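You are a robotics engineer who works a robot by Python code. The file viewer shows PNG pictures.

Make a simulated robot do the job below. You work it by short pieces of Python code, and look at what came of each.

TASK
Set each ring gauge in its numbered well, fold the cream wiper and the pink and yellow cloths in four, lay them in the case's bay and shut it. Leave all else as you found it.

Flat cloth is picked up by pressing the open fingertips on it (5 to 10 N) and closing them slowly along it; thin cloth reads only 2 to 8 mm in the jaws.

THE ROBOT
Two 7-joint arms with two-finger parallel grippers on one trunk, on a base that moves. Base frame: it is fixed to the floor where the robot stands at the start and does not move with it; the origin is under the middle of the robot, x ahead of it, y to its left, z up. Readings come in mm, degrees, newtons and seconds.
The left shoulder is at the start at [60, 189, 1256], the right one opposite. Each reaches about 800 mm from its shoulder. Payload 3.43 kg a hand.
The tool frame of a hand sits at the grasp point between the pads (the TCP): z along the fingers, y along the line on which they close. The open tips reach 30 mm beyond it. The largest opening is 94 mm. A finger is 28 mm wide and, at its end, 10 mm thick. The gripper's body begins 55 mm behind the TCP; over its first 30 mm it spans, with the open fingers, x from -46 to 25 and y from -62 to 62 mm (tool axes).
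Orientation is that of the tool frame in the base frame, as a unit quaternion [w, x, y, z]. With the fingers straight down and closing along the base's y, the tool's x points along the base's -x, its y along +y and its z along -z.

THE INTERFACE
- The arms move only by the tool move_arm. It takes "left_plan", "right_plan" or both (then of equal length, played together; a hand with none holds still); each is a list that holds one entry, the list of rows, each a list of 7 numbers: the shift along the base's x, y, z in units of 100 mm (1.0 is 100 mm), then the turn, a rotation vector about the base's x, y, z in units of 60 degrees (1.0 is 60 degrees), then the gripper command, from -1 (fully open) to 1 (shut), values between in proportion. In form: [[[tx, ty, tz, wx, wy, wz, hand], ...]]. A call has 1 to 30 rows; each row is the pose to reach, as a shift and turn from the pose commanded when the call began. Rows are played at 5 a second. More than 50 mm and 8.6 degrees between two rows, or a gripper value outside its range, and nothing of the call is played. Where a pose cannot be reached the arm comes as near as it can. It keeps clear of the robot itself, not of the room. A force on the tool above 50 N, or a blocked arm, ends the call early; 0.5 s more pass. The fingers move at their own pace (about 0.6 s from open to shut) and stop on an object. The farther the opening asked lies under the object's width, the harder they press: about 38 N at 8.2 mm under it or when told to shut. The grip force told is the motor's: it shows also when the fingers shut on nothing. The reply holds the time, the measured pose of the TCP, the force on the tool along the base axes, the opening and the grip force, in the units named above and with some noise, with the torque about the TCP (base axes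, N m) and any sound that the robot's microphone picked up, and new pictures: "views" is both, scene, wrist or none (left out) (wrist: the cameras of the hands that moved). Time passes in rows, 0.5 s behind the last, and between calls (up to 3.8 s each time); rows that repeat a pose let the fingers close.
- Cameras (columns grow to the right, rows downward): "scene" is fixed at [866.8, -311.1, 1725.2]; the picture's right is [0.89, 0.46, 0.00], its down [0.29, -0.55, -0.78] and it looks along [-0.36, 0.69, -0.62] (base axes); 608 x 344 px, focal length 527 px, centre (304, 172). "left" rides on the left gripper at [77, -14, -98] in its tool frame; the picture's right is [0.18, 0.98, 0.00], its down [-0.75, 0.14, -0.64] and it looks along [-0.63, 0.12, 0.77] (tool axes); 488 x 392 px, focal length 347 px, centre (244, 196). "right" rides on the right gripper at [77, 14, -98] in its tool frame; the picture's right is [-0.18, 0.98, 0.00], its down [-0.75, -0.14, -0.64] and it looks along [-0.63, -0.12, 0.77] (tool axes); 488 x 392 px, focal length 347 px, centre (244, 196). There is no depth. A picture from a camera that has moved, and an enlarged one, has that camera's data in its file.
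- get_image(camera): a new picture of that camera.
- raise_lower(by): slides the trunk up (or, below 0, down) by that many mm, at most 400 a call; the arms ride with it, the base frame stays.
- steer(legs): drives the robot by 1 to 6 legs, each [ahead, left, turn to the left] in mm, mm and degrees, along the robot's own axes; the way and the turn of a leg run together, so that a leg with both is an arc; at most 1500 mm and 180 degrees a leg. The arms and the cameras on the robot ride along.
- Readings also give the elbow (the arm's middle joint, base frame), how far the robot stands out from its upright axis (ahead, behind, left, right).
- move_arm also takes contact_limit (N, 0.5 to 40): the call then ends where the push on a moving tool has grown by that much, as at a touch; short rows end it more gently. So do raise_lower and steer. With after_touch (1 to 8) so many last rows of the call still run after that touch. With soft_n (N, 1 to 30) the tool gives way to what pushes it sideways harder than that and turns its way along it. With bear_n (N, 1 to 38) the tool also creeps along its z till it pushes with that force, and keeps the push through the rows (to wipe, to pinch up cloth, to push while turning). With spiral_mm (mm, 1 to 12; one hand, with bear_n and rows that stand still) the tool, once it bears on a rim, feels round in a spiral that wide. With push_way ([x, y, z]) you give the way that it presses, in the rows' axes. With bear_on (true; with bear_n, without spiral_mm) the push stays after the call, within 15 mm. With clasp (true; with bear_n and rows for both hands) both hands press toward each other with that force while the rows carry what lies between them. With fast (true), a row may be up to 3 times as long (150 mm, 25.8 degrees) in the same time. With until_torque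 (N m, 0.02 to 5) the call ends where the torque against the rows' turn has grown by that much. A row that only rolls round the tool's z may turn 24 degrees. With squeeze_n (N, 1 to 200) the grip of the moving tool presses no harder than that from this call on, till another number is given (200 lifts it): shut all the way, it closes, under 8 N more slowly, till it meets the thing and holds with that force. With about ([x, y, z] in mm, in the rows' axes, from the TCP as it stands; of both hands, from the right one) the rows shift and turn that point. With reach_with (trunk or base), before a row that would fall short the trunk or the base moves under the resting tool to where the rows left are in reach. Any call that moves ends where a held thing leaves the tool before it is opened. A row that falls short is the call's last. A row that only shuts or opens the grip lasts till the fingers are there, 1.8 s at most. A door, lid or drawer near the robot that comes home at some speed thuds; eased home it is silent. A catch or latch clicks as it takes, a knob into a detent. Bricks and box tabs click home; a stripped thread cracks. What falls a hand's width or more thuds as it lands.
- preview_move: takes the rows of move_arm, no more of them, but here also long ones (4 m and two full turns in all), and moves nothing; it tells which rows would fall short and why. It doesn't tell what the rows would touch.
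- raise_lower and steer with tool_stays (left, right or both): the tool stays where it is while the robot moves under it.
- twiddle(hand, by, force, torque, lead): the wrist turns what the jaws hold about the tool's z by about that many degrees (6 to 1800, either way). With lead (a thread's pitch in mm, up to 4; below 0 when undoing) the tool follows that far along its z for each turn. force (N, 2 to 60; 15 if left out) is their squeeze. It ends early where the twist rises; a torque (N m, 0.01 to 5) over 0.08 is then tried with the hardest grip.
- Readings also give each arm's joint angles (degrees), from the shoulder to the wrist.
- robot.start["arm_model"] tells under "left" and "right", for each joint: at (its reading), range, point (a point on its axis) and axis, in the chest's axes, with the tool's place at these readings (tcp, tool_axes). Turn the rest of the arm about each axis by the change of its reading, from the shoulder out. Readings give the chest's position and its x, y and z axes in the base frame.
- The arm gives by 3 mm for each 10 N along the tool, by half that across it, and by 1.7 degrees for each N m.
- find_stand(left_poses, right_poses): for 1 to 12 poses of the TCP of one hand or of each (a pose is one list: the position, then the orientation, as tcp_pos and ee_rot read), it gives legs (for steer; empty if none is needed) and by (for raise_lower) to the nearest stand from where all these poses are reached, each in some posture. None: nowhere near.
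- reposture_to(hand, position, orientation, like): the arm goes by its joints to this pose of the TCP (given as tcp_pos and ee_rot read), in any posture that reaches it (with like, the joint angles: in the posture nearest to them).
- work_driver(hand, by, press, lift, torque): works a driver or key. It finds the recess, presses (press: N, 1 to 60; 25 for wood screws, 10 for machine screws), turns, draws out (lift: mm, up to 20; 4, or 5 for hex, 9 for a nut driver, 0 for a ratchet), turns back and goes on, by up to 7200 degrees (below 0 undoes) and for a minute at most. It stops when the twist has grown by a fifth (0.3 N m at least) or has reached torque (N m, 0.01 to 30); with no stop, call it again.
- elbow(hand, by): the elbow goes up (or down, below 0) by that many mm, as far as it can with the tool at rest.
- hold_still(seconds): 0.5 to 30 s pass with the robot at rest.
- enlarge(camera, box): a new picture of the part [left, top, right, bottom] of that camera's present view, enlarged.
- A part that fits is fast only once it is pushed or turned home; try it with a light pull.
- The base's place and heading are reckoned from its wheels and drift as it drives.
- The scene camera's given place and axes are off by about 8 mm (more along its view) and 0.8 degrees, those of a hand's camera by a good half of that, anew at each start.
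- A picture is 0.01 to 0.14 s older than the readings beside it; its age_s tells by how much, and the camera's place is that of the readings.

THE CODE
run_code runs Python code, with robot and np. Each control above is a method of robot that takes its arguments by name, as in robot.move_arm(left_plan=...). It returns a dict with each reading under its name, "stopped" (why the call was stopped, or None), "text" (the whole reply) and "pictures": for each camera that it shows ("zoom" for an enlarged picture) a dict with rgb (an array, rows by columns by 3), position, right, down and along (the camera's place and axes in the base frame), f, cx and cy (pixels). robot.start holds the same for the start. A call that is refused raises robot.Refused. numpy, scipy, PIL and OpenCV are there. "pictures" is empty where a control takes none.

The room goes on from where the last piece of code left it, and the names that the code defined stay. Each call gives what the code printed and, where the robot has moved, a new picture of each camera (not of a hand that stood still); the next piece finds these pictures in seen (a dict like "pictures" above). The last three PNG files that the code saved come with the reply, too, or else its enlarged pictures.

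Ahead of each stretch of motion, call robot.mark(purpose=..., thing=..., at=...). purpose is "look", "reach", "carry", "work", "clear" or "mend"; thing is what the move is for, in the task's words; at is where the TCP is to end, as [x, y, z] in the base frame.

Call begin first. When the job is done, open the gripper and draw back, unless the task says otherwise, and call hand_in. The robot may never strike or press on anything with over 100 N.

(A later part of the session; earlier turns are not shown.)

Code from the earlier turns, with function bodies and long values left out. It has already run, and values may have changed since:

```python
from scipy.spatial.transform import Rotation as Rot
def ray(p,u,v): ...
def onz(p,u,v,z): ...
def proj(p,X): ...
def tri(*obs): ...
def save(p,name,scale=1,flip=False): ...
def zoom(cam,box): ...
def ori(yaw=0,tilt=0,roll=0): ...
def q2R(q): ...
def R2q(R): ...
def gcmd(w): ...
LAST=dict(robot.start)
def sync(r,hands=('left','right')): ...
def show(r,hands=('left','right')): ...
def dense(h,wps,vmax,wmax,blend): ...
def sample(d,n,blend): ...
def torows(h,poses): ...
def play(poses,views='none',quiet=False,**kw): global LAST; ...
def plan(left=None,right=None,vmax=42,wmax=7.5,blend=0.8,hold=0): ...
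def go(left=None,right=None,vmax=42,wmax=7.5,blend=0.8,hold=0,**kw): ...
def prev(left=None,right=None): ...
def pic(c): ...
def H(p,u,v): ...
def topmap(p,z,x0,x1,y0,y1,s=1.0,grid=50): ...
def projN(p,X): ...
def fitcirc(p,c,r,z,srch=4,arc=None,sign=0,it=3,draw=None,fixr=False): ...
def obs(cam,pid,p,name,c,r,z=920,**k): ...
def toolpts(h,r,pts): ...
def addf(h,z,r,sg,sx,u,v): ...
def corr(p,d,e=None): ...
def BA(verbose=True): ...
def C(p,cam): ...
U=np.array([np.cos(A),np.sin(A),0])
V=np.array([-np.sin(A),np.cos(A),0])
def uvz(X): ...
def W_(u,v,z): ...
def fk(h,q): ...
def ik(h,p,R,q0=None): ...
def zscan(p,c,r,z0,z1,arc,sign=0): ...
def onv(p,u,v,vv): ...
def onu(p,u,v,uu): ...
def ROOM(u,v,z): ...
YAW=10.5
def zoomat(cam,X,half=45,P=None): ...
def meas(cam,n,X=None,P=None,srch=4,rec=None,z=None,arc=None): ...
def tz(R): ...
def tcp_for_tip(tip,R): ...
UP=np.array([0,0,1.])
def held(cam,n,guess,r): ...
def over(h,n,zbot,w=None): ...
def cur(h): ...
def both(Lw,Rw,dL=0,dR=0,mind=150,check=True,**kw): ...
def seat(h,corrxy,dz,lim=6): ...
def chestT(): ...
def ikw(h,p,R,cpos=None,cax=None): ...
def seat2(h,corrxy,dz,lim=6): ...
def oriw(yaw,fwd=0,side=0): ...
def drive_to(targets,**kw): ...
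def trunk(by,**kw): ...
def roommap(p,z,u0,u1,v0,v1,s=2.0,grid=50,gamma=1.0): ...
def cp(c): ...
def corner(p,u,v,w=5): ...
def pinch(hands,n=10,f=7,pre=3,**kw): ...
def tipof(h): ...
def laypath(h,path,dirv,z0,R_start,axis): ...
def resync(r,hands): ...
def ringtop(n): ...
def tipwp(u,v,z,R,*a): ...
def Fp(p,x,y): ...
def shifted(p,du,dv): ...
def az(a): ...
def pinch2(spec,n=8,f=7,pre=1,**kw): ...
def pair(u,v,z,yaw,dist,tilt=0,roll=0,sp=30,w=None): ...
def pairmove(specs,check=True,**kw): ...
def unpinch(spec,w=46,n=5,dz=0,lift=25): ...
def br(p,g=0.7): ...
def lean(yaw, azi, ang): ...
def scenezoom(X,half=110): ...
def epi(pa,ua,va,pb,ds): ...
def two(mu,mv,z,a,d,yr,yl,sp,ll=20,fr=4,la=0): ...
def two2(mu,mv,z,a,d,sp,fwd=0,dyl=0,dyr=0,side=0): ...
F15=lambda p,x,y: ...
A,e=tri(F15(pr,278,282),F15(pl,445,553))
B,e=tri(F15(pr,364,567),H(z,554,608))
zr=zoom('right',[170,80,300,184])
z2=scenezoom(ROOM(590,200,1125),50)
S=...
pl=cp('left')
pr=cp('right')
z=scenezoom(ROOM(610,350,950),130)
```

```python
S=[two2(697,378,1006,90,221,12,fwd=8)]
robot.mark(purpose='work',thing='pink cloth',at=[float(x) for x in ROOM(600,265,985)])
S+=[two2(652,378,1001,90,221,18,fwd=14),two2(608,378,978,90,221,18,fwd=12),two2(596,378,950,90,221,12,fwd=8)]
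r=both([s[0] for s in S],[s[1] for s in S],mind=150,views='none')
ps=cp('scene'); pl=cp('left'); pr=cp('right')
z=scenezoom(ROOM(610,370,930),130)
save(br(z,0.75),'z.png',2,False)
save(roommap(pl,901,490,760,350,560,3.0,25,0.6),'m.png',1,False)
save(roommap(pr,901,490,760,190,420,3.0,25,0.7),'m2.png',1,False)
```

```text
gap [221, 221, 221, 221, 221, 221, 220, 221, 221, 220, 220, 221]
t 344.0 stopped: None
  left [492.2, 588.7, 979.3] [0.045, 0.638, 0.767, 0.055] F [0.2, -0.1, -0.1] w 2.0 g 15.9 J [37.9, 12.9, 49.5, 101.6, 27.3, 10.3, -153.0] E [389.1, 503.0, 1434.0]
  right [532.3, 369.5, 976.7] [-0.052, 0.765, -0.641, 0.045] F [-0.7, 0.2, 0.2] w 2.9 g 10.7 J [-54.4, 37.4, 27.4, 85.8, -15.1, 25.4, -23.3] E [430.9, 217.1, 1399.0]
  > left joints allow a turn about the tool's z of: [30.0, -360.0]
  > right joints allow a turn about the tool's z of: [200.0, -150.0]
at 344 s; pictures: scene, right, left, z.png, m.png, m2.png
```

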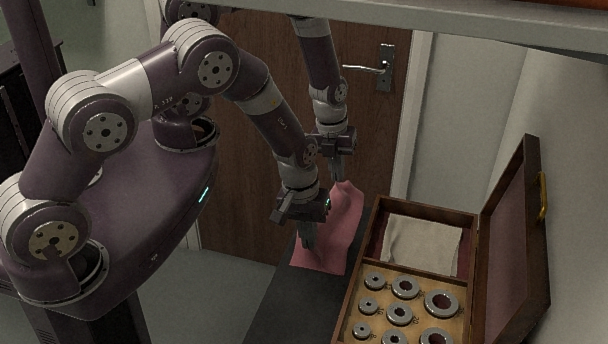

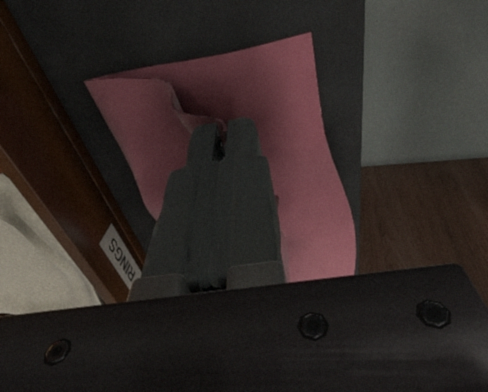

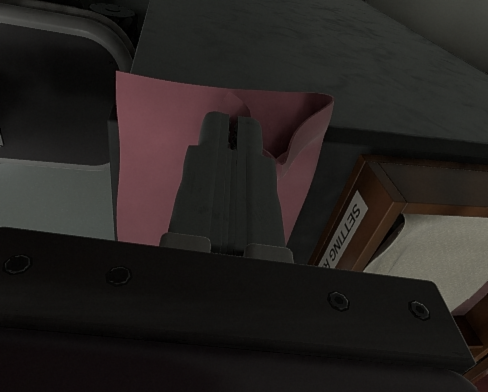

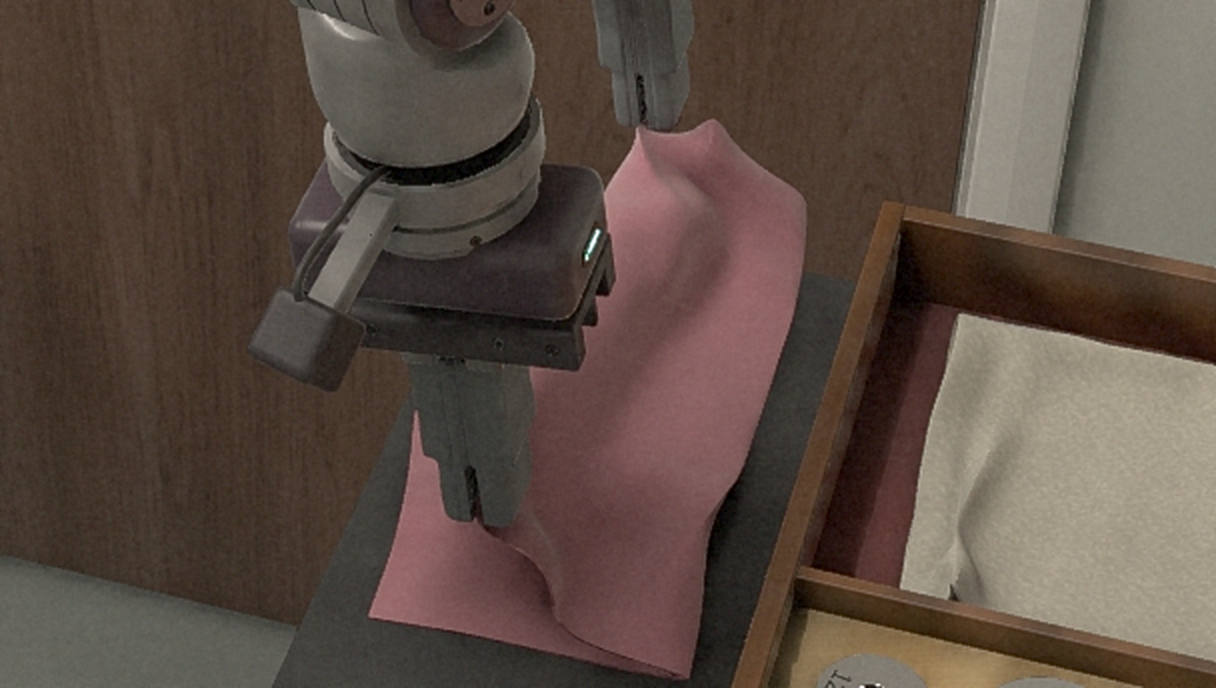

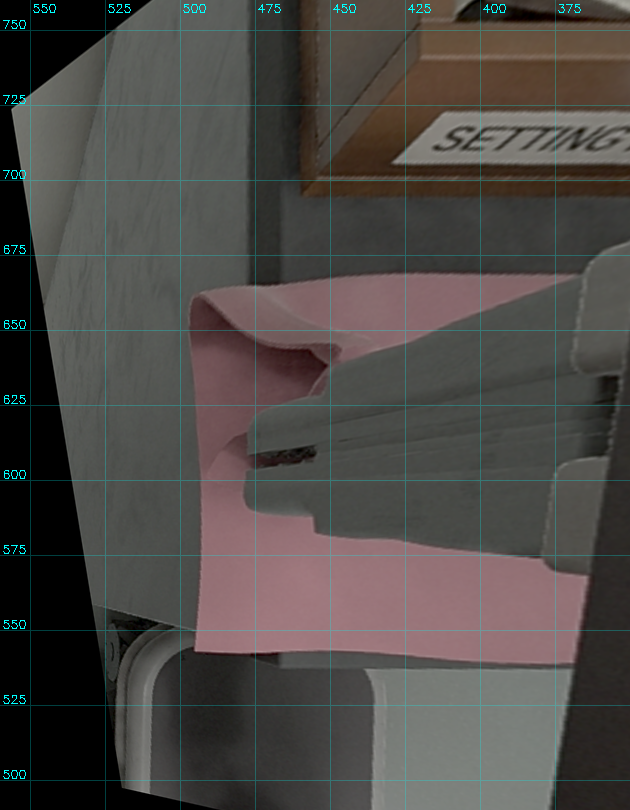

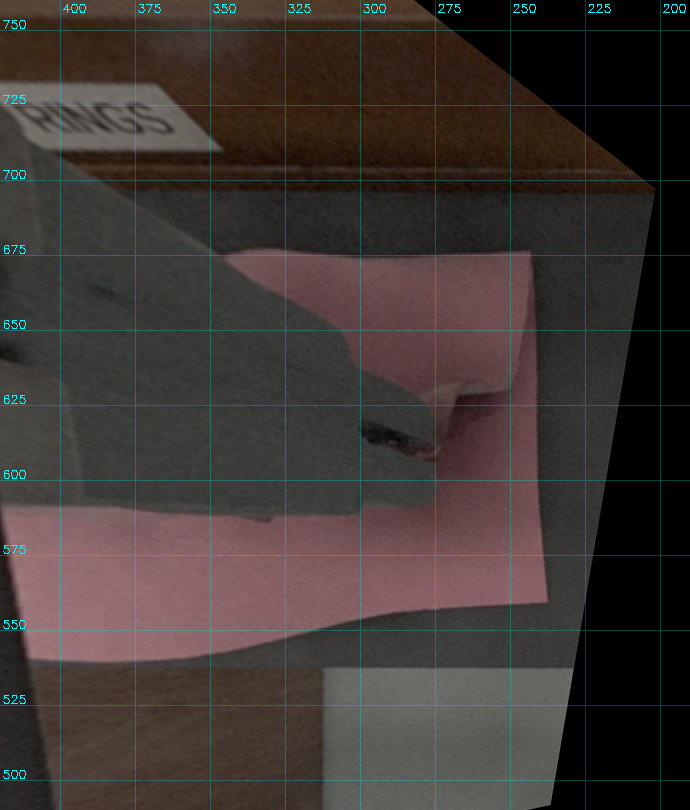

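```python
RL=oriw(-88,1,0); RR=oriw(92,8,0)
Lw=[tipwp(586,475,917,RL,10)]; Rw=[tipwp(589,254,917,RR,10)]
robot.mark(purpose='work',thing='pink cloth',at=[float(x) for x in Rw[-1][0]])
r=both(Lw,Rw,mind=150,views='none')
ps={}
for h in ('left','right'):
    p,R,_=cur(h)
    ps[h]=[(p-U*w/2*0.9+UP*dz,R,w) for w,dz in [(16,0),(34,1),(54,4),(64,14),(64,36),(64,62)]]
robot.mark(purpose='clear',thing='pink cloth',at=[float(x) for x in ps['right'][-1][0]])
r=play(ps)
ps=cp('scene'); pl=cp('left'); pr=cp('right')
z=scenezoom(ROOM(610,370,930),130)
save(br(z,0.75),'z.png',2,False)
save(roommap(pl,902,490,760,330,560,3.0,25,0.6),'m.png',1,False)
save(roommap(pr,902,490,760,190,420,3.0,25,0.7),'m2.png',1,False)
```

```text
gap [221, 221, 221, 221, 221, 221]
t 345.5 stopped: None
  left [489.1, 574.1, 947.4] [0.003, 0.625, 0.78, 0.008] F [0.1, -0.1, 0.4] w 2.0 g 16.1 J [33.5, 28.9, 34.5, 108.3, 1.5, 7.3, -121.4] E [430.0, 520.2, 1416.1]
  right [528.1, 355.1, 943.5] [-0.05, 0.777, -0.626, 0.045] F [0.0, 0.3, 0.5] w 2.9 g 10.9 J [-54.0, 39.5, 30.5, 86.1, -18.4, 20.1, -22.2] E [436.1, 222.9, 1380.8]
  > left joints allow a turn about the tool's z of: [50.0, -310.0]
  > right joints allow a turn about the tool's z of: [200.0, -150.0]
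t 347.3 stopped: None
  left [460.6, 569.2, 1008.8] [0.004, 0.626, 0.78, 0.008] F [0.3, -0.1, 0.2] w 64.0 g 0.0 J [36.7, 16.1, 32.2, 117.7, 1.5, 13.0, -124.6] E [387.0, 495.1, 1468.9]
  right [500.0, 349.9, 1005.8] [-0.049, 0.777, -0.626, 0.045] F [-0.8, -0.5, 0.0] w 63.8 g 0.0 J [-57.3, 28.5, 29.3, 94.0, -15.5, 24.9, -22.0] E [408.1, 198.2, 1431.9]
  > left joints allow a turn about the tool's z of: [50.0, -290.0]
  > right joints allow a turn about the tool's z of: [190.0, -150.0]
at 347 s; pictures: scene, right, left, z.png, m.png, m2.png
```

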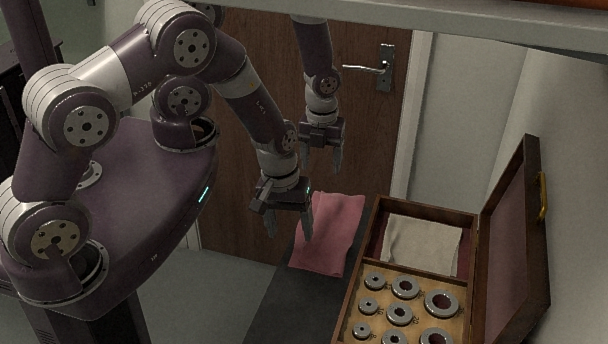

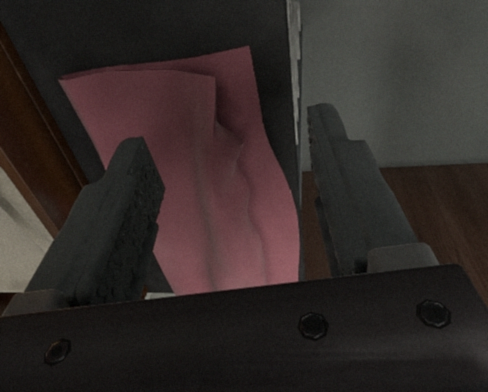

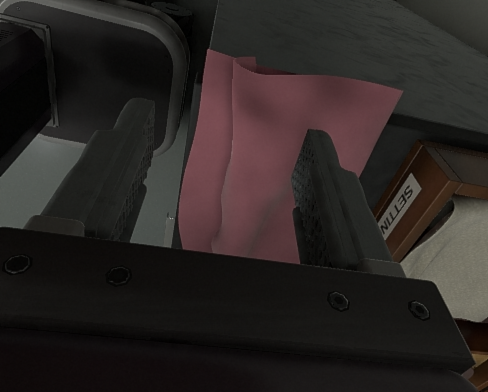

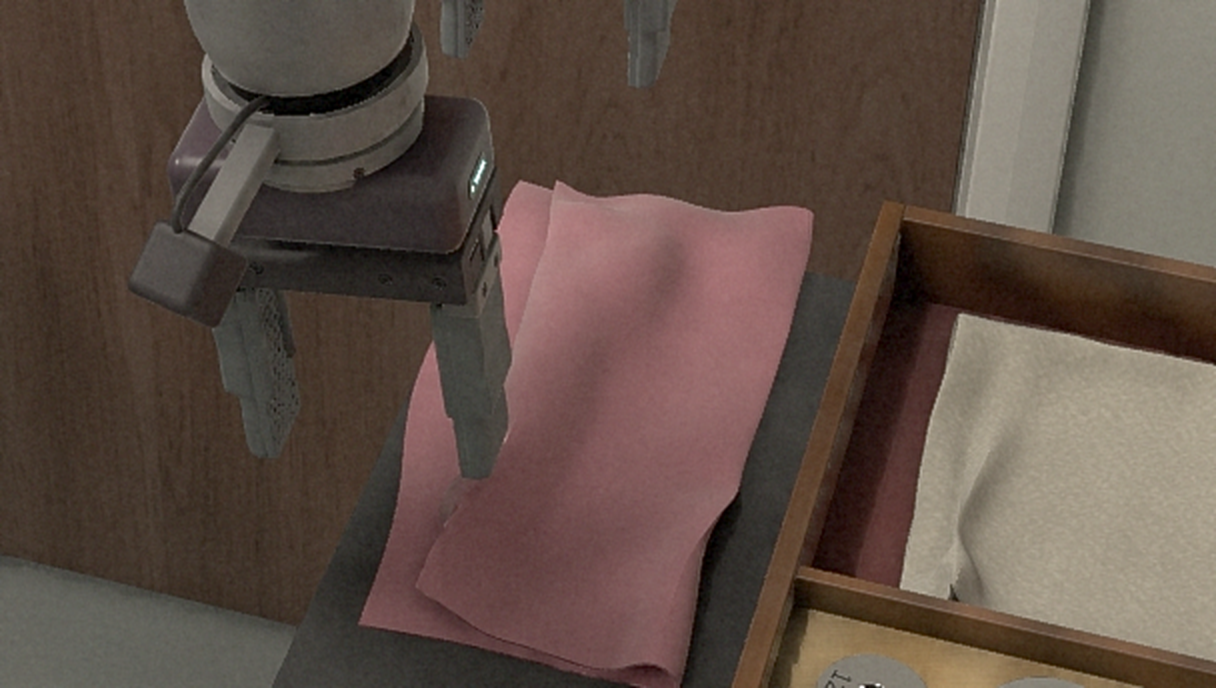

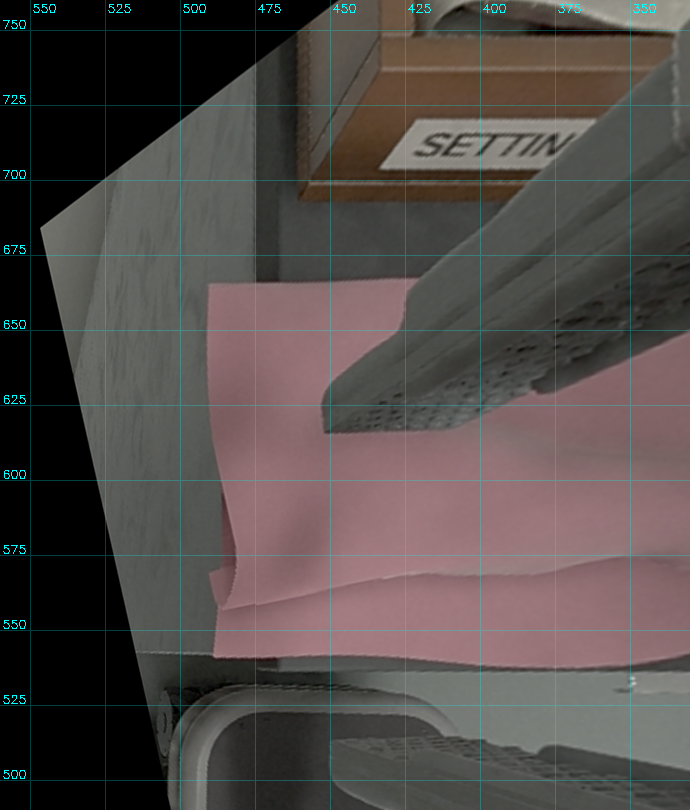

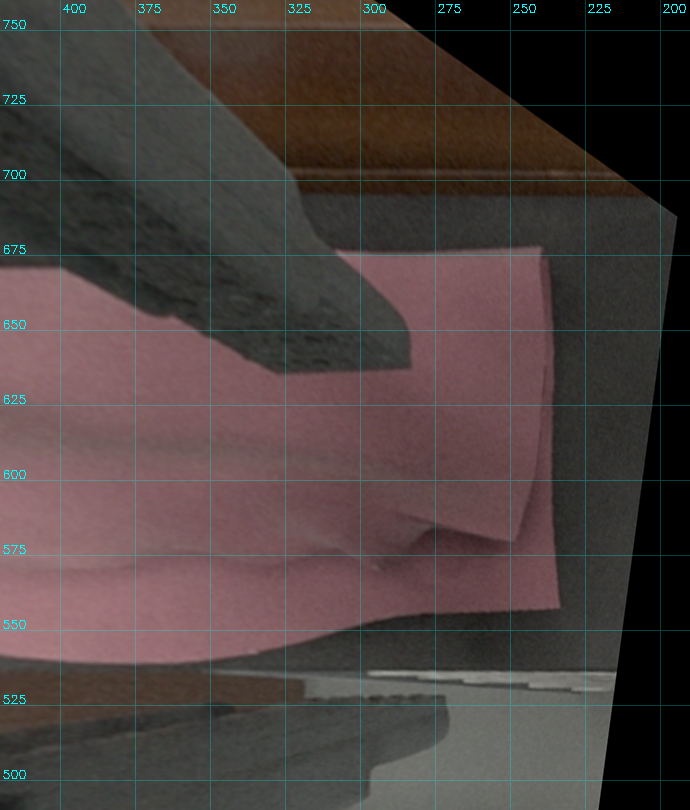

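```python
zr=zoom('right',[150,30,310,158]); save(br(zr,0.7),'zr.png',2,True)
zl=zoom('left',[180,30,320,142]); save(br(zl,0.7),'zl.png',2,True)
z2=scenezoom(ROOM(595,265,910),42); save(br(z2,0.7),'z2.png',2,False)
```

```text
at 347 s; pictures: zr.png, zl.png, z2.png
```

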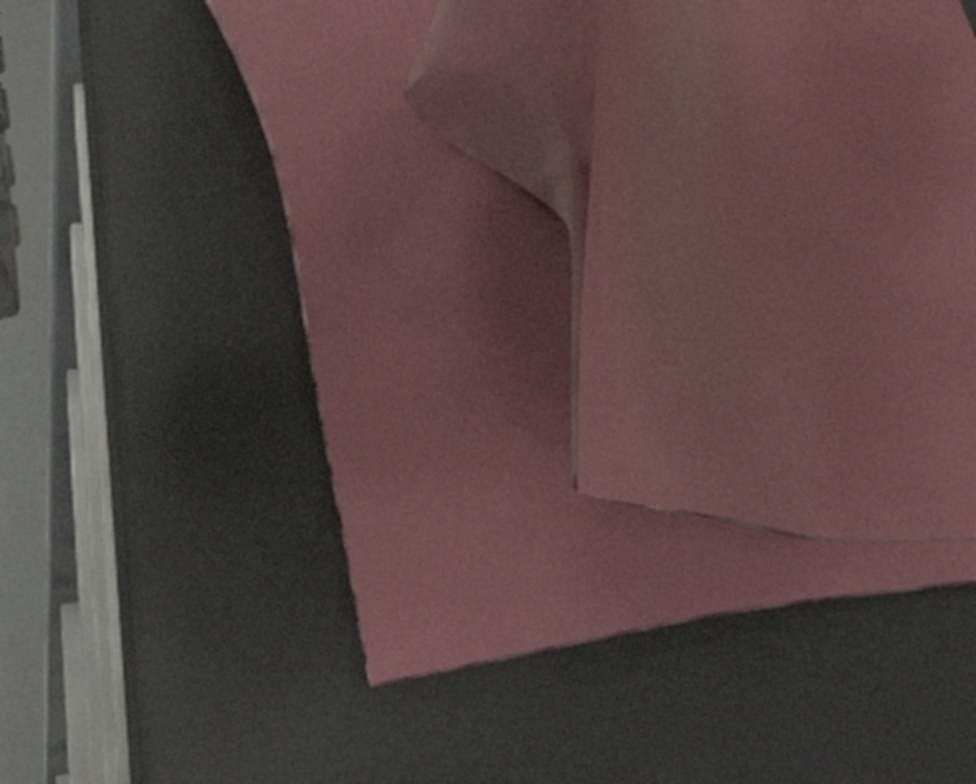

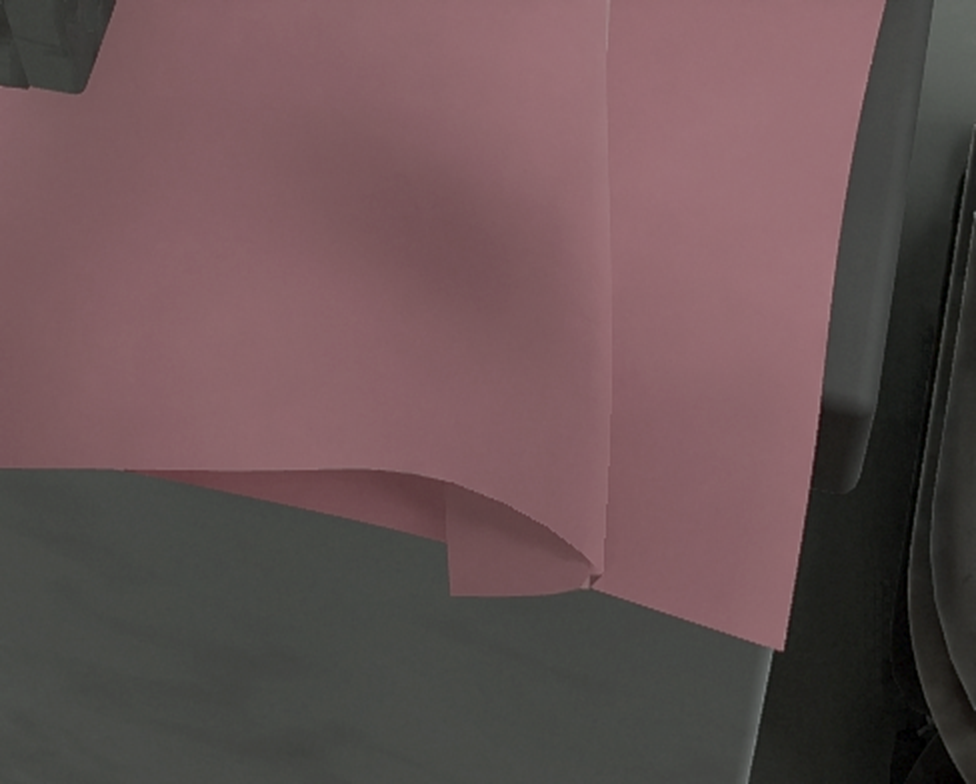

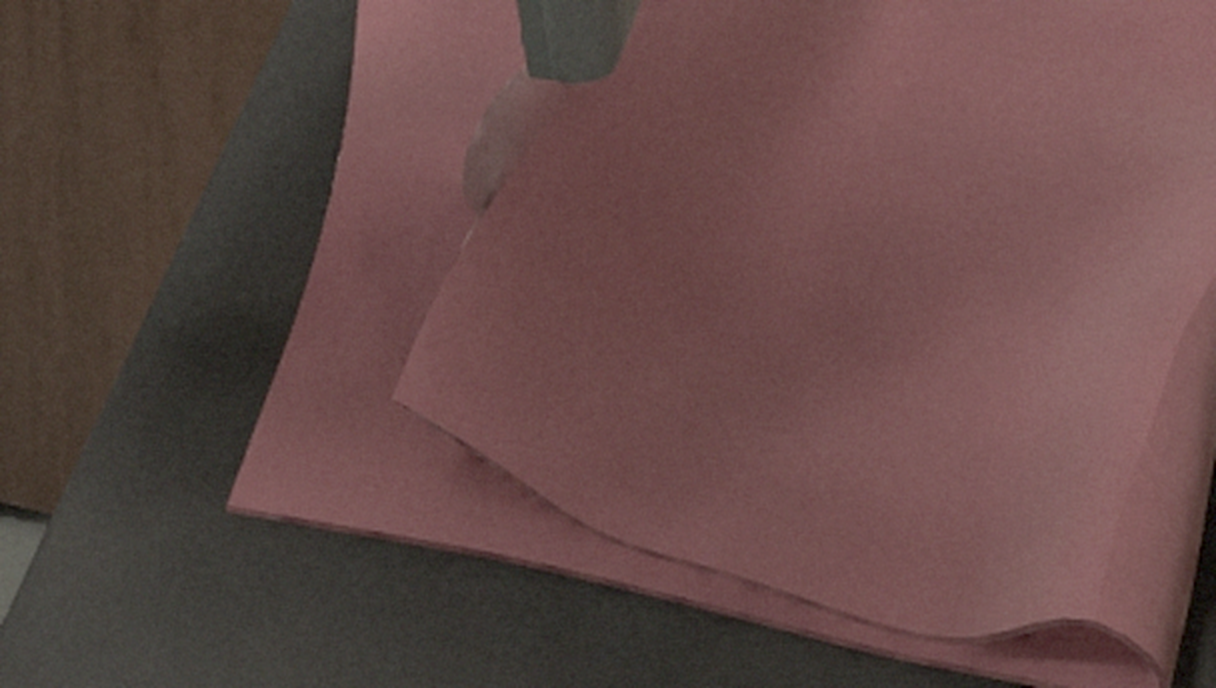

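```python
print('door foot',uvz(onz(pr,400,168,0)),uvz(onz(pr,480,160,0)))
def oris(fwd,side,yaw=0): return Rot.from_rotvec(UP*np.radians(yaw))*Rot.from_rotvec(U*np.radians(side))*Rot.from_rotvec(-V*np.radians(fwd))*ori(YAW,0)
print({k:v['range'] if isinstance(v,dict) else v for k,v in enumerate(robot.start['arm_model']['left']['joints'])} if 'joints' in robot.start['arm_model']['left'] else robot.start['arm_model']['left'])
def pv(h,wps):
    rows=torows(h,[(w[0],w[1],30) for w in wps])
    return robot.preview_move(**{h+'_plan':[rows]})['text']
for f in (10,20,30):
  for s in (-40,-48):
    W=[tipwp(590,520,960,oris(f,-20)),tipwp(604,500,895,oris(f,s)),tipwp(604,473,905,oris(f,s)),tipwp(604,450,1050,oris(f,-35)),tipwp(650,450,1170,oris(f,-25)),tipwp(805,480,1170,oris(f,-25)),tipwp(805,400,1050,oris(f,-35)),tipwp(805,340,1020,oris(f,-35)),tipwp(805,410,945,oris(f,s))]
    print(f,s,pv('left',W))
```

```text
door foot [216.   990.81   0.  ] [-42.51 973.16   0.  ]
{'at': [32.82, -9.73, 10.45, 128.9, -0.05, 50.23, -32.26], 'range': [[-129.0, 129.0], [-18.0, 155.0], [-26.0, 95.0], [2.0, 147.0], [-164.0, 164.0], [-115.0, 55.0], [-172.0, 172.0]], 'point': [[59.5, 187.9, -99.4], [59.5, 187.9, 0.6], [36.9, 173.2, 157.0], [67.6, 192.9, 315.4], [142.3, 241.1, 287.0], [261.4, 318.0, 169.8], [261.5, 318.2, 99.8]], 'axis': [[-0.0004, -0.0008, 1.0], [-0.5421, 0.8403, 0.0004], [-0.5421, 0.8403, 0.0004], [-0.5421, 0.8403, 0.0004], [-0.6476, -0.418, 0.6371], [-0.5416, 0.8406, 0.0011], [-0.0023, -0.0027, 1.0]], 'slides': [False, False, False, False, False, False, False], 'tcp': [261.8, 318.5, -35.2], 'tool_axes': [[-1.0, -0.0093, -0.0023], [-0.0093, 1.0, 0.0027], [0.0023, 0.0027, -1.0]]}
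10 -40 left hand would fall short: row 5, 6, 7, 8, 9 (row 5: joint 6 at its end (1 is at the shoulder); short by 89.0 mm and 7.0 degrees; another posture of the arm reaches the last pose; with reach_with the robot looks for a place from which the rows are in reach)
10 -48 left hand would fall short: row 2, 3, 4, 5, 6, 7, 8, 9 (row 2: joint 6 at its end (1 is at the shoulder); short by 19.0 mm and 7.0 degrees; another posture of the arm reaches the last pose; with reach_with the robot looks for a place from which the rows are in reach)
20 -40 left hand would fall short: row 6, 7 (row 6: joint 6 at its end (1 is at the shoulder); short by 136.0 mm and 0.0 degrees; another posture of the arm reaches the last pose; with reach_with the robot looks for a place from which the rows are in reach)
20 -48 left hand would fall short: row 2, 6, 7, 9 (row 2: joint 6 at its end (1 is at the shoulder); short by 13.0 mm and 5.0 degrees; another posture of the arm reaches the last pose; with reach_with the robot looks for a place from which the rows are in reach)
30 -40 every row is in reach
30 -48 left hand would fall short: row 2, 3 (row 2: joint 6 at its end (1 is at the shoulder); short by 8.0 mm and 3.0 degrees; another posture of the arm reaches the last pose; with reach_with the robot looks for a place from which the rows are in reach)
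at 347 s; pictures: scene
```

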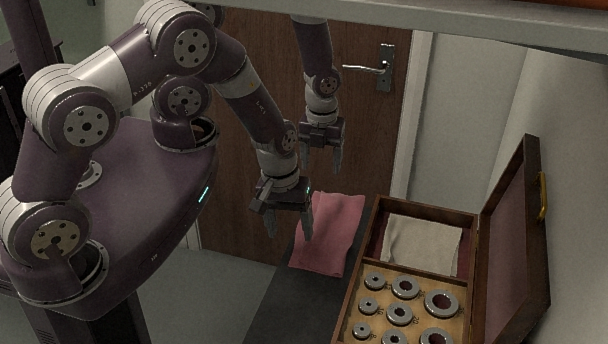

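```python
def Pp(u,pv_,pz,w,R,*a):
    n=-R.as_matrix()[:,1]
    return (tcp_for_tip(ROOM(u,pv_,pz)+n*w/2,R),R,w,*a)
RG=oris(30,-41)
for pvv,pz in [(503,925),(502,898),(490,880),(475,878),(475,906)]:
    q,e=ikw('left',Pp(604,pvv,pz,66,RG)[0],RG); print(pvv,pz,np.round(q),round(e,1))
Lw=[(tcp_for_tip(ROOM(590,495,985),oris(14,-16,-35)),oris(14,-16,-35),66,30),Pp(604,508,935,66,RG,26),Pp(604,503,898,66,RG,14)]
RR=oriw(70,4,0)
Rw=[(tcp_for_tip(ROOM(590,100,1030),RR),RR,20,30)]
prev(Lw,Rw)
```

```text
503 925 [  63.   36.   45.   88.   62.   54. -106.] 0.0
502 898 [  63.   37.   53.   79.   62.   54. -106.] 0.0
490 880 [  62.   35.   62.   71.   63.   54. -106.] 0.0
475 878 [  60.   32.   66.   71.   65.   53. -107.] 0.0
475 906 [  60.   27.   65.   76.   64.   54. -106.] 0.0
Traceback (most recent call last):
  File "code129", line 11, in <module>
    prev(Lw,Rw)
    ~~~~^^^^^^^
  File "code5", line 80, in prev
    r=robot.preview_move(**args);print(r['text']);return r
Refused: give rows for one hand, or as many for the one as for the other
at 347 s; pictures: none, as the robot has not moved
```

```python
def chain(h,W,q0=None):
    cpos,ca=chestT(); q=np.array(LAST[h+'_joint angles']) if q0 is None else q0; out=[]
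    for w in W:
        Rl=Rot.from_matrix(ca)*w[1]; pl_=ca@(np.array(w[0])-cpos)
        q,e=ik(h,pl_,Rl,q); out.append((np.round(q).astype(int).tolist(),round(e,1)))
    return out
for f,s in [(30,-38),(35,-41),(33,-39),(25,-36)]:
    R=oris(f,s)
    W=[Pp(590,510,960,66,oris(f/2,s/2,-30)),Pp(604,503,898,66,R),Pp(604,475,906,0,R),tipwp(620,470,1040,oris(f,-32)),tipwp(680,530,1120,oris(f,-22)),tipwp(805,530,1110,oris(f,-20)),tipwp(805,450,1075,oris(f,-20)),tipwp(805,280,1050,oris(f,-25)),tipwp(805,415,940,R)]
    print(f,s)
    for o in chain('left',W): print('   ',o)
```

```text
30 -38
    ([50, 31, 26, 103, 30, 39, -102], np.float64(0.0))
    ([62, 44, 36, 93, 68, 49, -115], np.float64(0.0))
    ([62, 46, 37, 92, 69, 49, -116], np.float64(0.0))
    ([57, 21, 30, 110, 64, 48, -103], np.float64(0.0))
    ([52, 20, 19, 101, 51, 50, -82], np.float64(0.0))
    ([40, 36, 11, 81, 47, 48, -65], np.float64(0.0))
    ([31, 30, 19, 91, 59, 36, -72], np.float64(0.0))
    ([10, 20, 35, 94, 87, 26, -81], np.float64(0.0))
    ([34, 50, 31, 73, 77, 47, -87], np.float64(0.0))
35 -41
    ([51, 32, 26, 102, 32, 41, -105], np.float64(0.0))
    ([65, 46, 37, 93, 71, 53, -118], np.float64(0.0))
    ([64, 48, 38, 91, 72, 53, -120], np.float64(0.0))
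    ([59, 20, 32, 112, 71, 49, -112], np.float64(0.0))
    ([54, 18, 20, 104, 59, 48, -91], np.float64(0.0))
    ([41, 34, 13, 85, 57, 44, -74], np.float64(0.0))
    ([32, 27, 23, 93, 72, 34, -85], np.float64(0.0))
    ([10, 16, 42, 95, 104, 26, -98], np.float64(0.0))
    ([35, 50, 35, 73, 85, 50, -94], np.float64(0.0))
33 -39
    ([51, 31, 27, 103, 32, 40, -105], np.float64(0.0))
    ([63, 44, 38, 93, 70, 51, -118], np.float64(0.0))
    ([63, 46, 38, 92, 71, 50, -119], np.float64(0.0))
    ([58, 21, 31, 111, 68, 49, -108], np.float64(0.0))
    ([53, 18, 20, 102, 56, 49, -87], np.float64(0.0))
    ([40, 35, 13, 84, 53, 45, -70], np.float64(0.0))
    ([32, 28, 22, 92, 66, 35, -80], np.float64(0.0))
    ([10, 17, 40, 94, 97, 26, -91], np.float64(0.0))
    ([34, 49, 34, 73, 82, 48, -92], np.float64(0.0))
25 -36
    ([48, 31, 26, 104, 27, 38, -99], np.float64(0.0))
    ([59, 43, 35, 94, 63, 46, -109], np.float64(0.0))
    ([59, 45, 35, 92, 64, 46, -110], np.float64(0.0))
    ([55, 22, 28, 108, 56, 49, -95], np.float64(0.0))
    ([50, 22, 17, 98, 44, 52, -74], np.float64(0.0))
    ([39, 39, 9, 77, 39, 52, -57], np.float64(0.0))
    ([30, 33, 16, 87, 48, 40, -61], np.float64(0.0))
    ([10, 24, 28, 94, 71, 28, -67], np.float64(0.0))
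    ([32, 52, 26, 73, 68, 47, -79], np.float64(0.0))
at 347 s; pictures: none, as the robot has not moved
```

```python
RG=oris(30,-39)
R1=oris(13,-17,-35)
Lw=[(tcp_for_tip(ROOM(590,492,990),R1),R1,66,30),Pp(604,508,938,66,RG,26),Pp(604,503,898,66,RG,14)]
RR=oriw(70,4,0)
Rw=[(tcp_for_tip(ROOM(590,100,1030),RR),RR,20,30)]
robot.mark(purpose='reach',thing='pink cloth',at=[float(x) for x in Lw[-1][0]])
r=both(Lw,Rw,mind=150,views='none')
ps=cp('scene'); pl=cp('left')
z=scenezoom(ROOM(610,450,930),100)
save(br(z,0.75),'z.png',2,False); save(br(pl,0.7),'l.png',2,True)
```

```text
gap [230, 255, 282, 309, 336, 363, 389, 400, 402, 402, 401, 400, 400, 399, 398, 397, 395, 394, 393]
t 351.3 stopped: None
  left [488.5, 593.1, 938.6] [0.268, -0.168, 0.899, -0.303] F [-0.4, -0.6, -0.6] w 64.0 g 0.0 J [62.1, 44.9, 35.1, 93.2, 65.7, 50.1, -112.7] E [347.0, 622.0, 1342.9]
  right [559.6, 204.6, 1057.7] [0.026, -0.645, 0.764, -0.017] F [-0.2, 0.0, -0.2] w 18.9 g 0.0 J [-33.7, 11.0, 30.1, 112.5, -5.0, 23.6, -33.1] E [435.0, 98.0, 1490.0]
  > left joints allow a turn about the tool's z of: [70.0, -290.0]
  > right joints allow a turn about the tool's z of: [200.0, -140.0]
at 351 s; pictures: scene, right, left, z.png, l.png
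```

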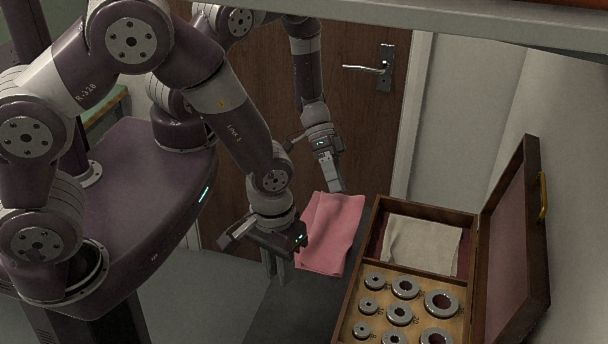

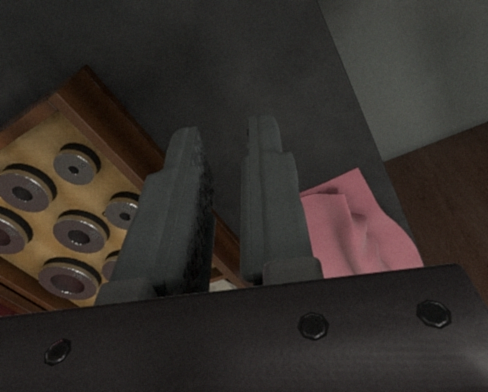

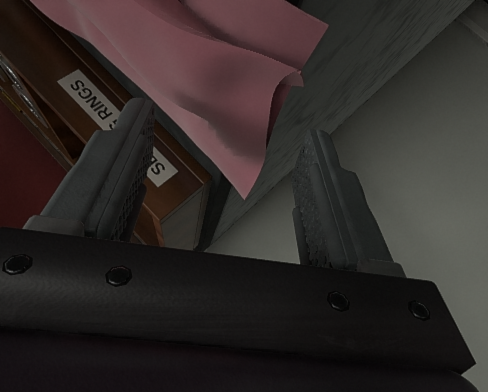

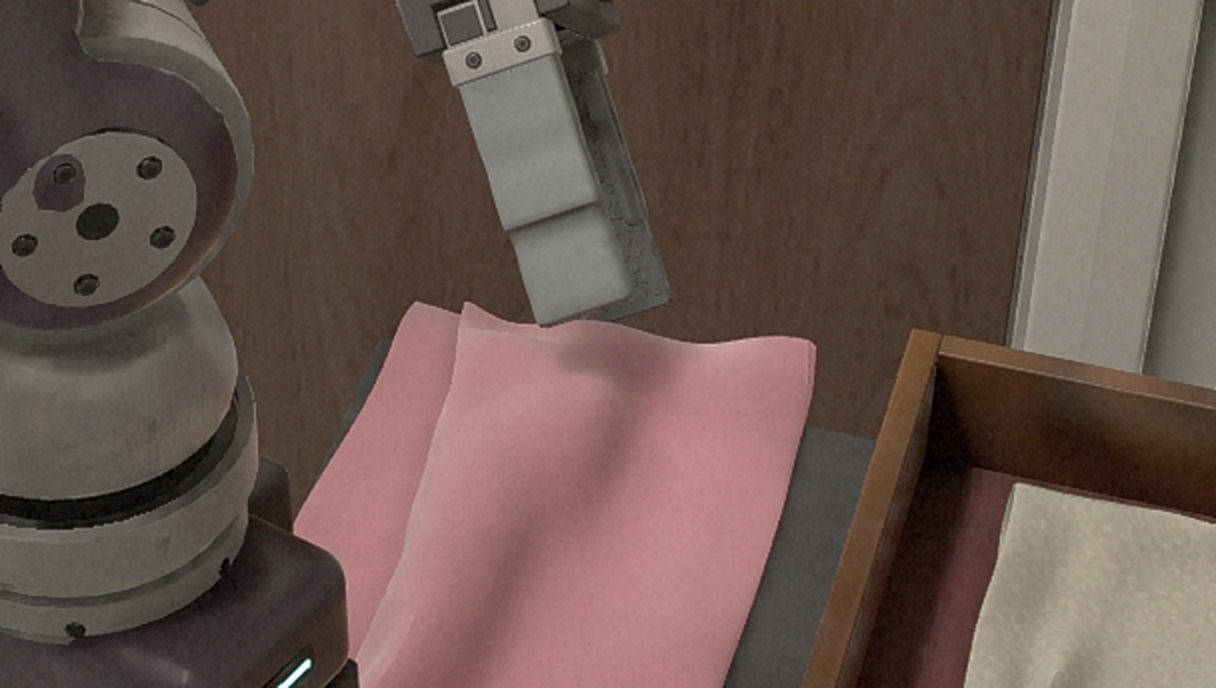

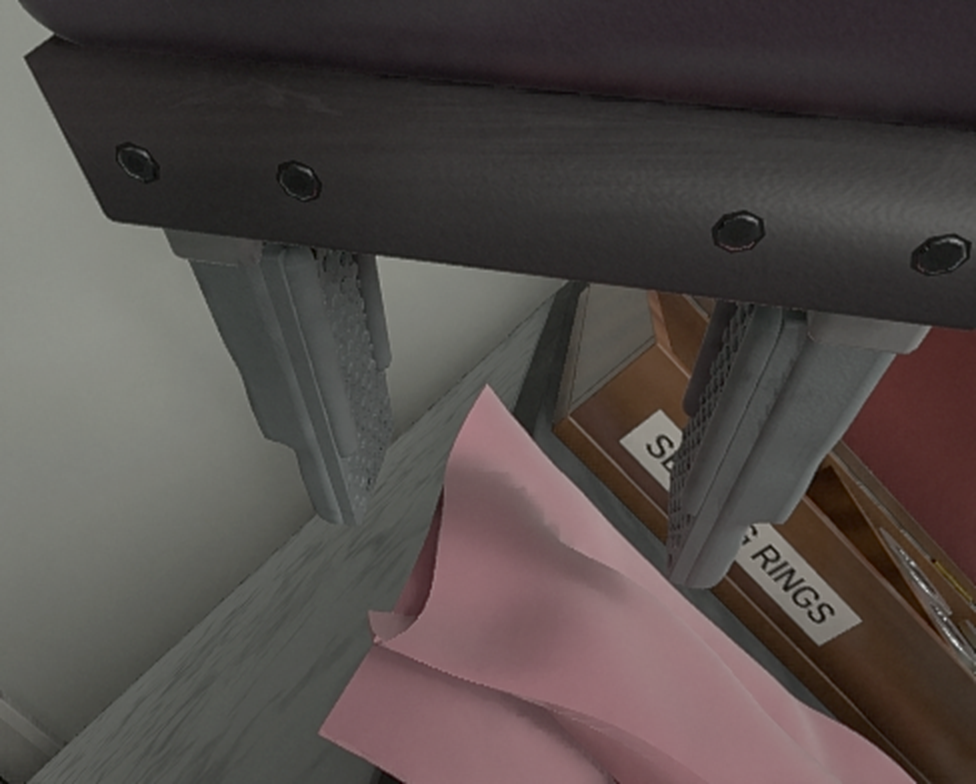

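```python
zl=zoom('left',[170,0,370,260])
save(roommap(zl,900.5,520,740,420,520,5.0,10,0.55),'m.png',1,False)
for xy in [(319,735),(487,384),(370,611),(378,642)]:
    print(xy,uvz(onz(*Fp(pl,*xy),902)))
print(uvz(pl['position']))
X,e=tri(Fp(pl,319,735),H(z,415,301));print(uvz(X),e)
X,e=tri(Fp(pl,487,384),H(z,812,340));print(uvz(X),e)
```

```text
(319, 735) [538.34 489.73 902.  ]
(487, 384) [683.98 490.76 902.  ]
(370, 611) [563.91 491.29 902.  ]
(378, 642) [559.61 487.54 902.  ]
[469.16 519.29 982.1 ]
[541.35 488.05 897.96] [0.4, 0.4]
[662.73 493.5  909.83] [0.1, 0.1]
at 351 s; pictures: m.png
```

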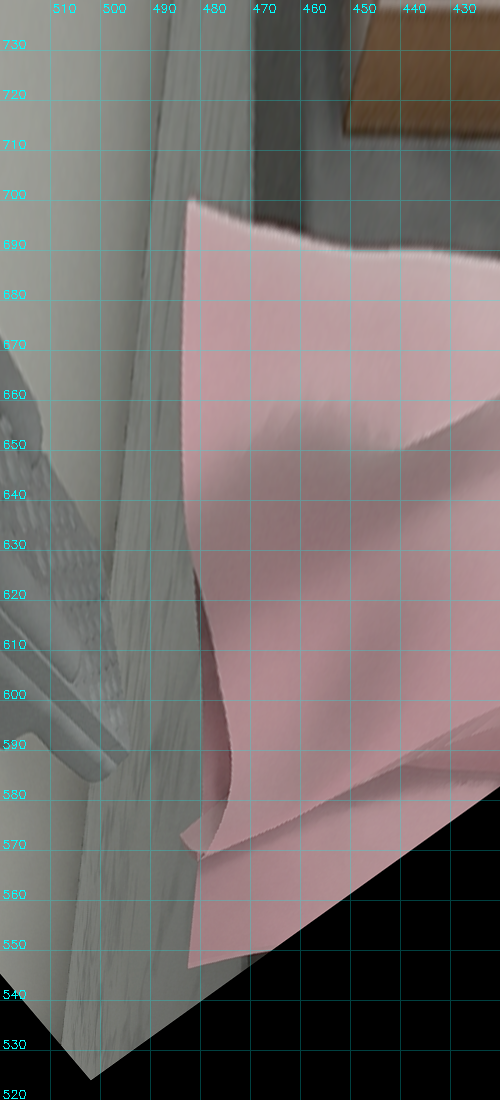

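```python
seq=[(498,886,66),(488,877,66),(478,875,66),(474,879,64),(474,890,56),(473.5,902,44),(471,909,34),(468,912,24),(468,912,15),(468,912,8)]
ps=[Pp(604,a,b,w,RG) for a,b,w in seq]
robot.mark(purpose='reach',thing='pink cloth',at=[float(x) for x in ps[-1][0]])
r=play({'left':ps})
pl=cp('left'); zl=C(zoom('left',[160,60,330,196]),'left'); save(br(zl,0.6),'zl.png',2,True)
z=scenezoom(ROOM(610,460,920),60)
save(br(z,0.75),'z.png',2,False)
```

```text
t 355.6 stopped: None
  left [491.3, 581.0, 934.4] [0.269, -0.168, 0.9, -0.299] F [-0.1, -0.5, -0.7] w 12.1 g 0.0 J [60.9, 43.7, 37.7, 93.9, 68.8, 49.0, -115.6] E [351.0, 617.0, 1340.9]
  > left joints allow a turn about the tool's z of: [60.0, -290.0]
at 356 s; pictures: scene, left, zl.png, z.png
```

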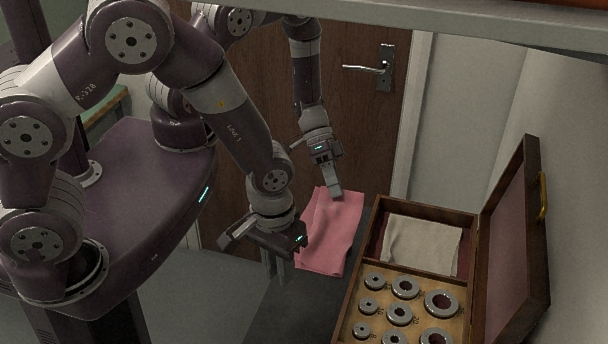

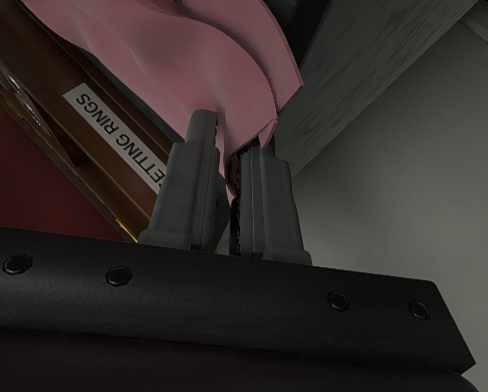

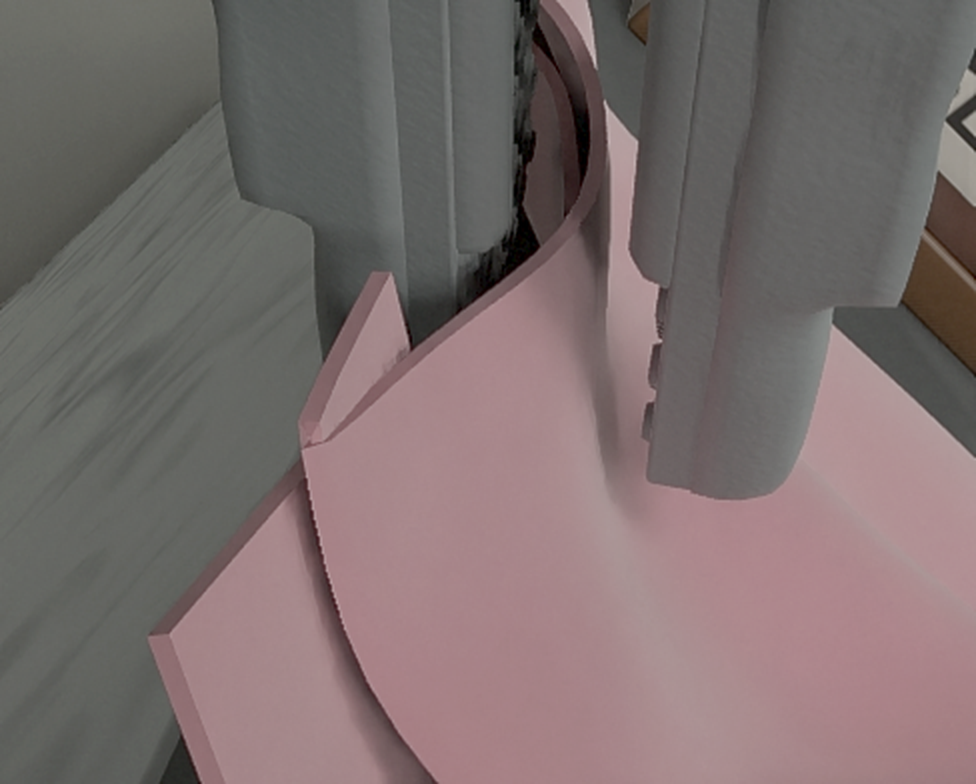

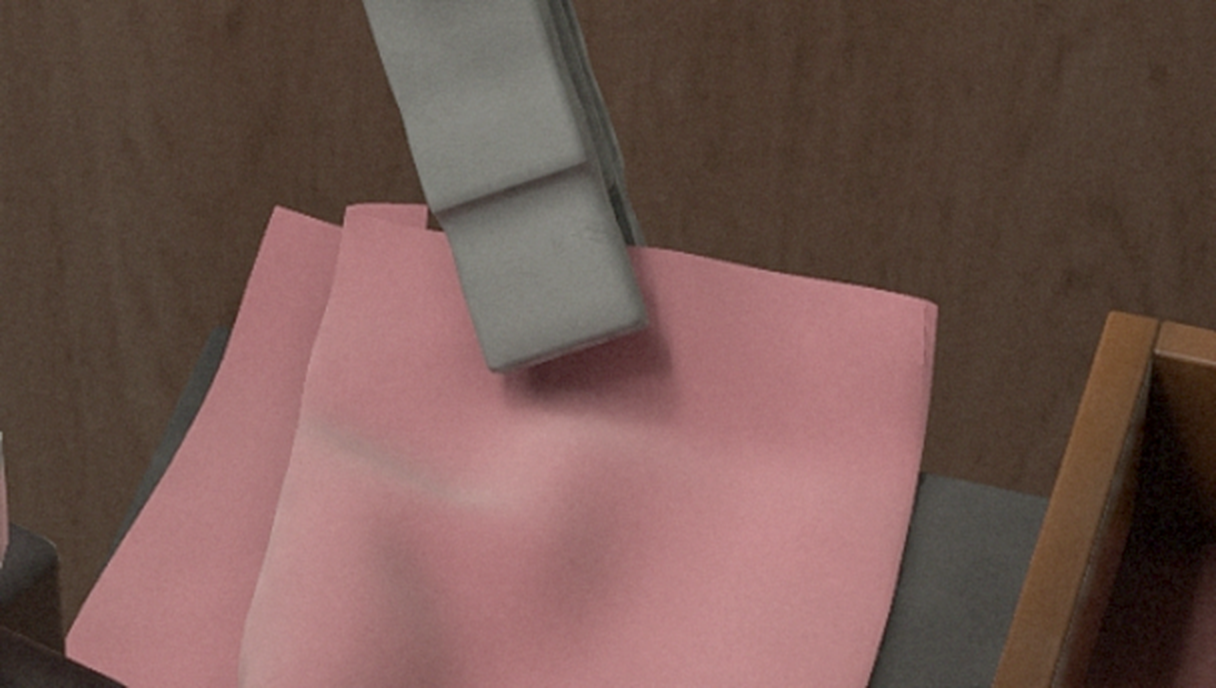

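```python
ps=[Pp(604,468,912,4,RG)[:2]+(0,),Pp(604,468,912,4,RG)[:2]+(0,)]
robot.mark(purpose='carry',thing='pink cloth',at=[float(x) for x in ROOM(640,490,1170)])
r=play({'left':ps},squeeze_n=18)
W=[tipwp(604,462,950,RG,14),tipwp(612,455,1050,oris(30,-30),26),tipwp(640,470,1150,oris(30,-20),26)]
prev(W,None)
if r['left_gripper_width']>0.8:
    r=go(left=W)
ps=cp('scene'); pl=cp('left'); pr=cp('right')
z=scenezoom(ROOM(640,450,1030),150)
save(br(z,0.75),'z.png',2,False); save(br(pl,0.7),'l.png',2,True)
```

```text
t 356.6 stopped: None
  left [491.1, 582.4, 934.9] [0.268, -0.169, 0.899, -0.302] F [-0.7, -0.8, 2.6] w 2.9 g 19.5 J [61.0, 44.1, 37.3, 93.5, 68.1, 49.3, -114.8] E [351.0, 618.0, 1339.9]
  > left joints allow a turn about the tool's z of: [60.0, -290.0]
every row is in reach
t 359.6 stopped: None
  left [527.4, 585.9, 1174.8] [0.266, -0.132, 0.944, -0.145] F [-0.2, -0.5, -0.7] w 2.9 g 19.5 J [50.1, 3.5, 20.4, 115.8, 51.7, 46.4, -82.1] E [312.1, 452.9, 1526.9]
  > left joints allow a turn about the tool's z of: [90.0, -250.0]
at 360 s; pictures: scene, left, z.png, l.png
```

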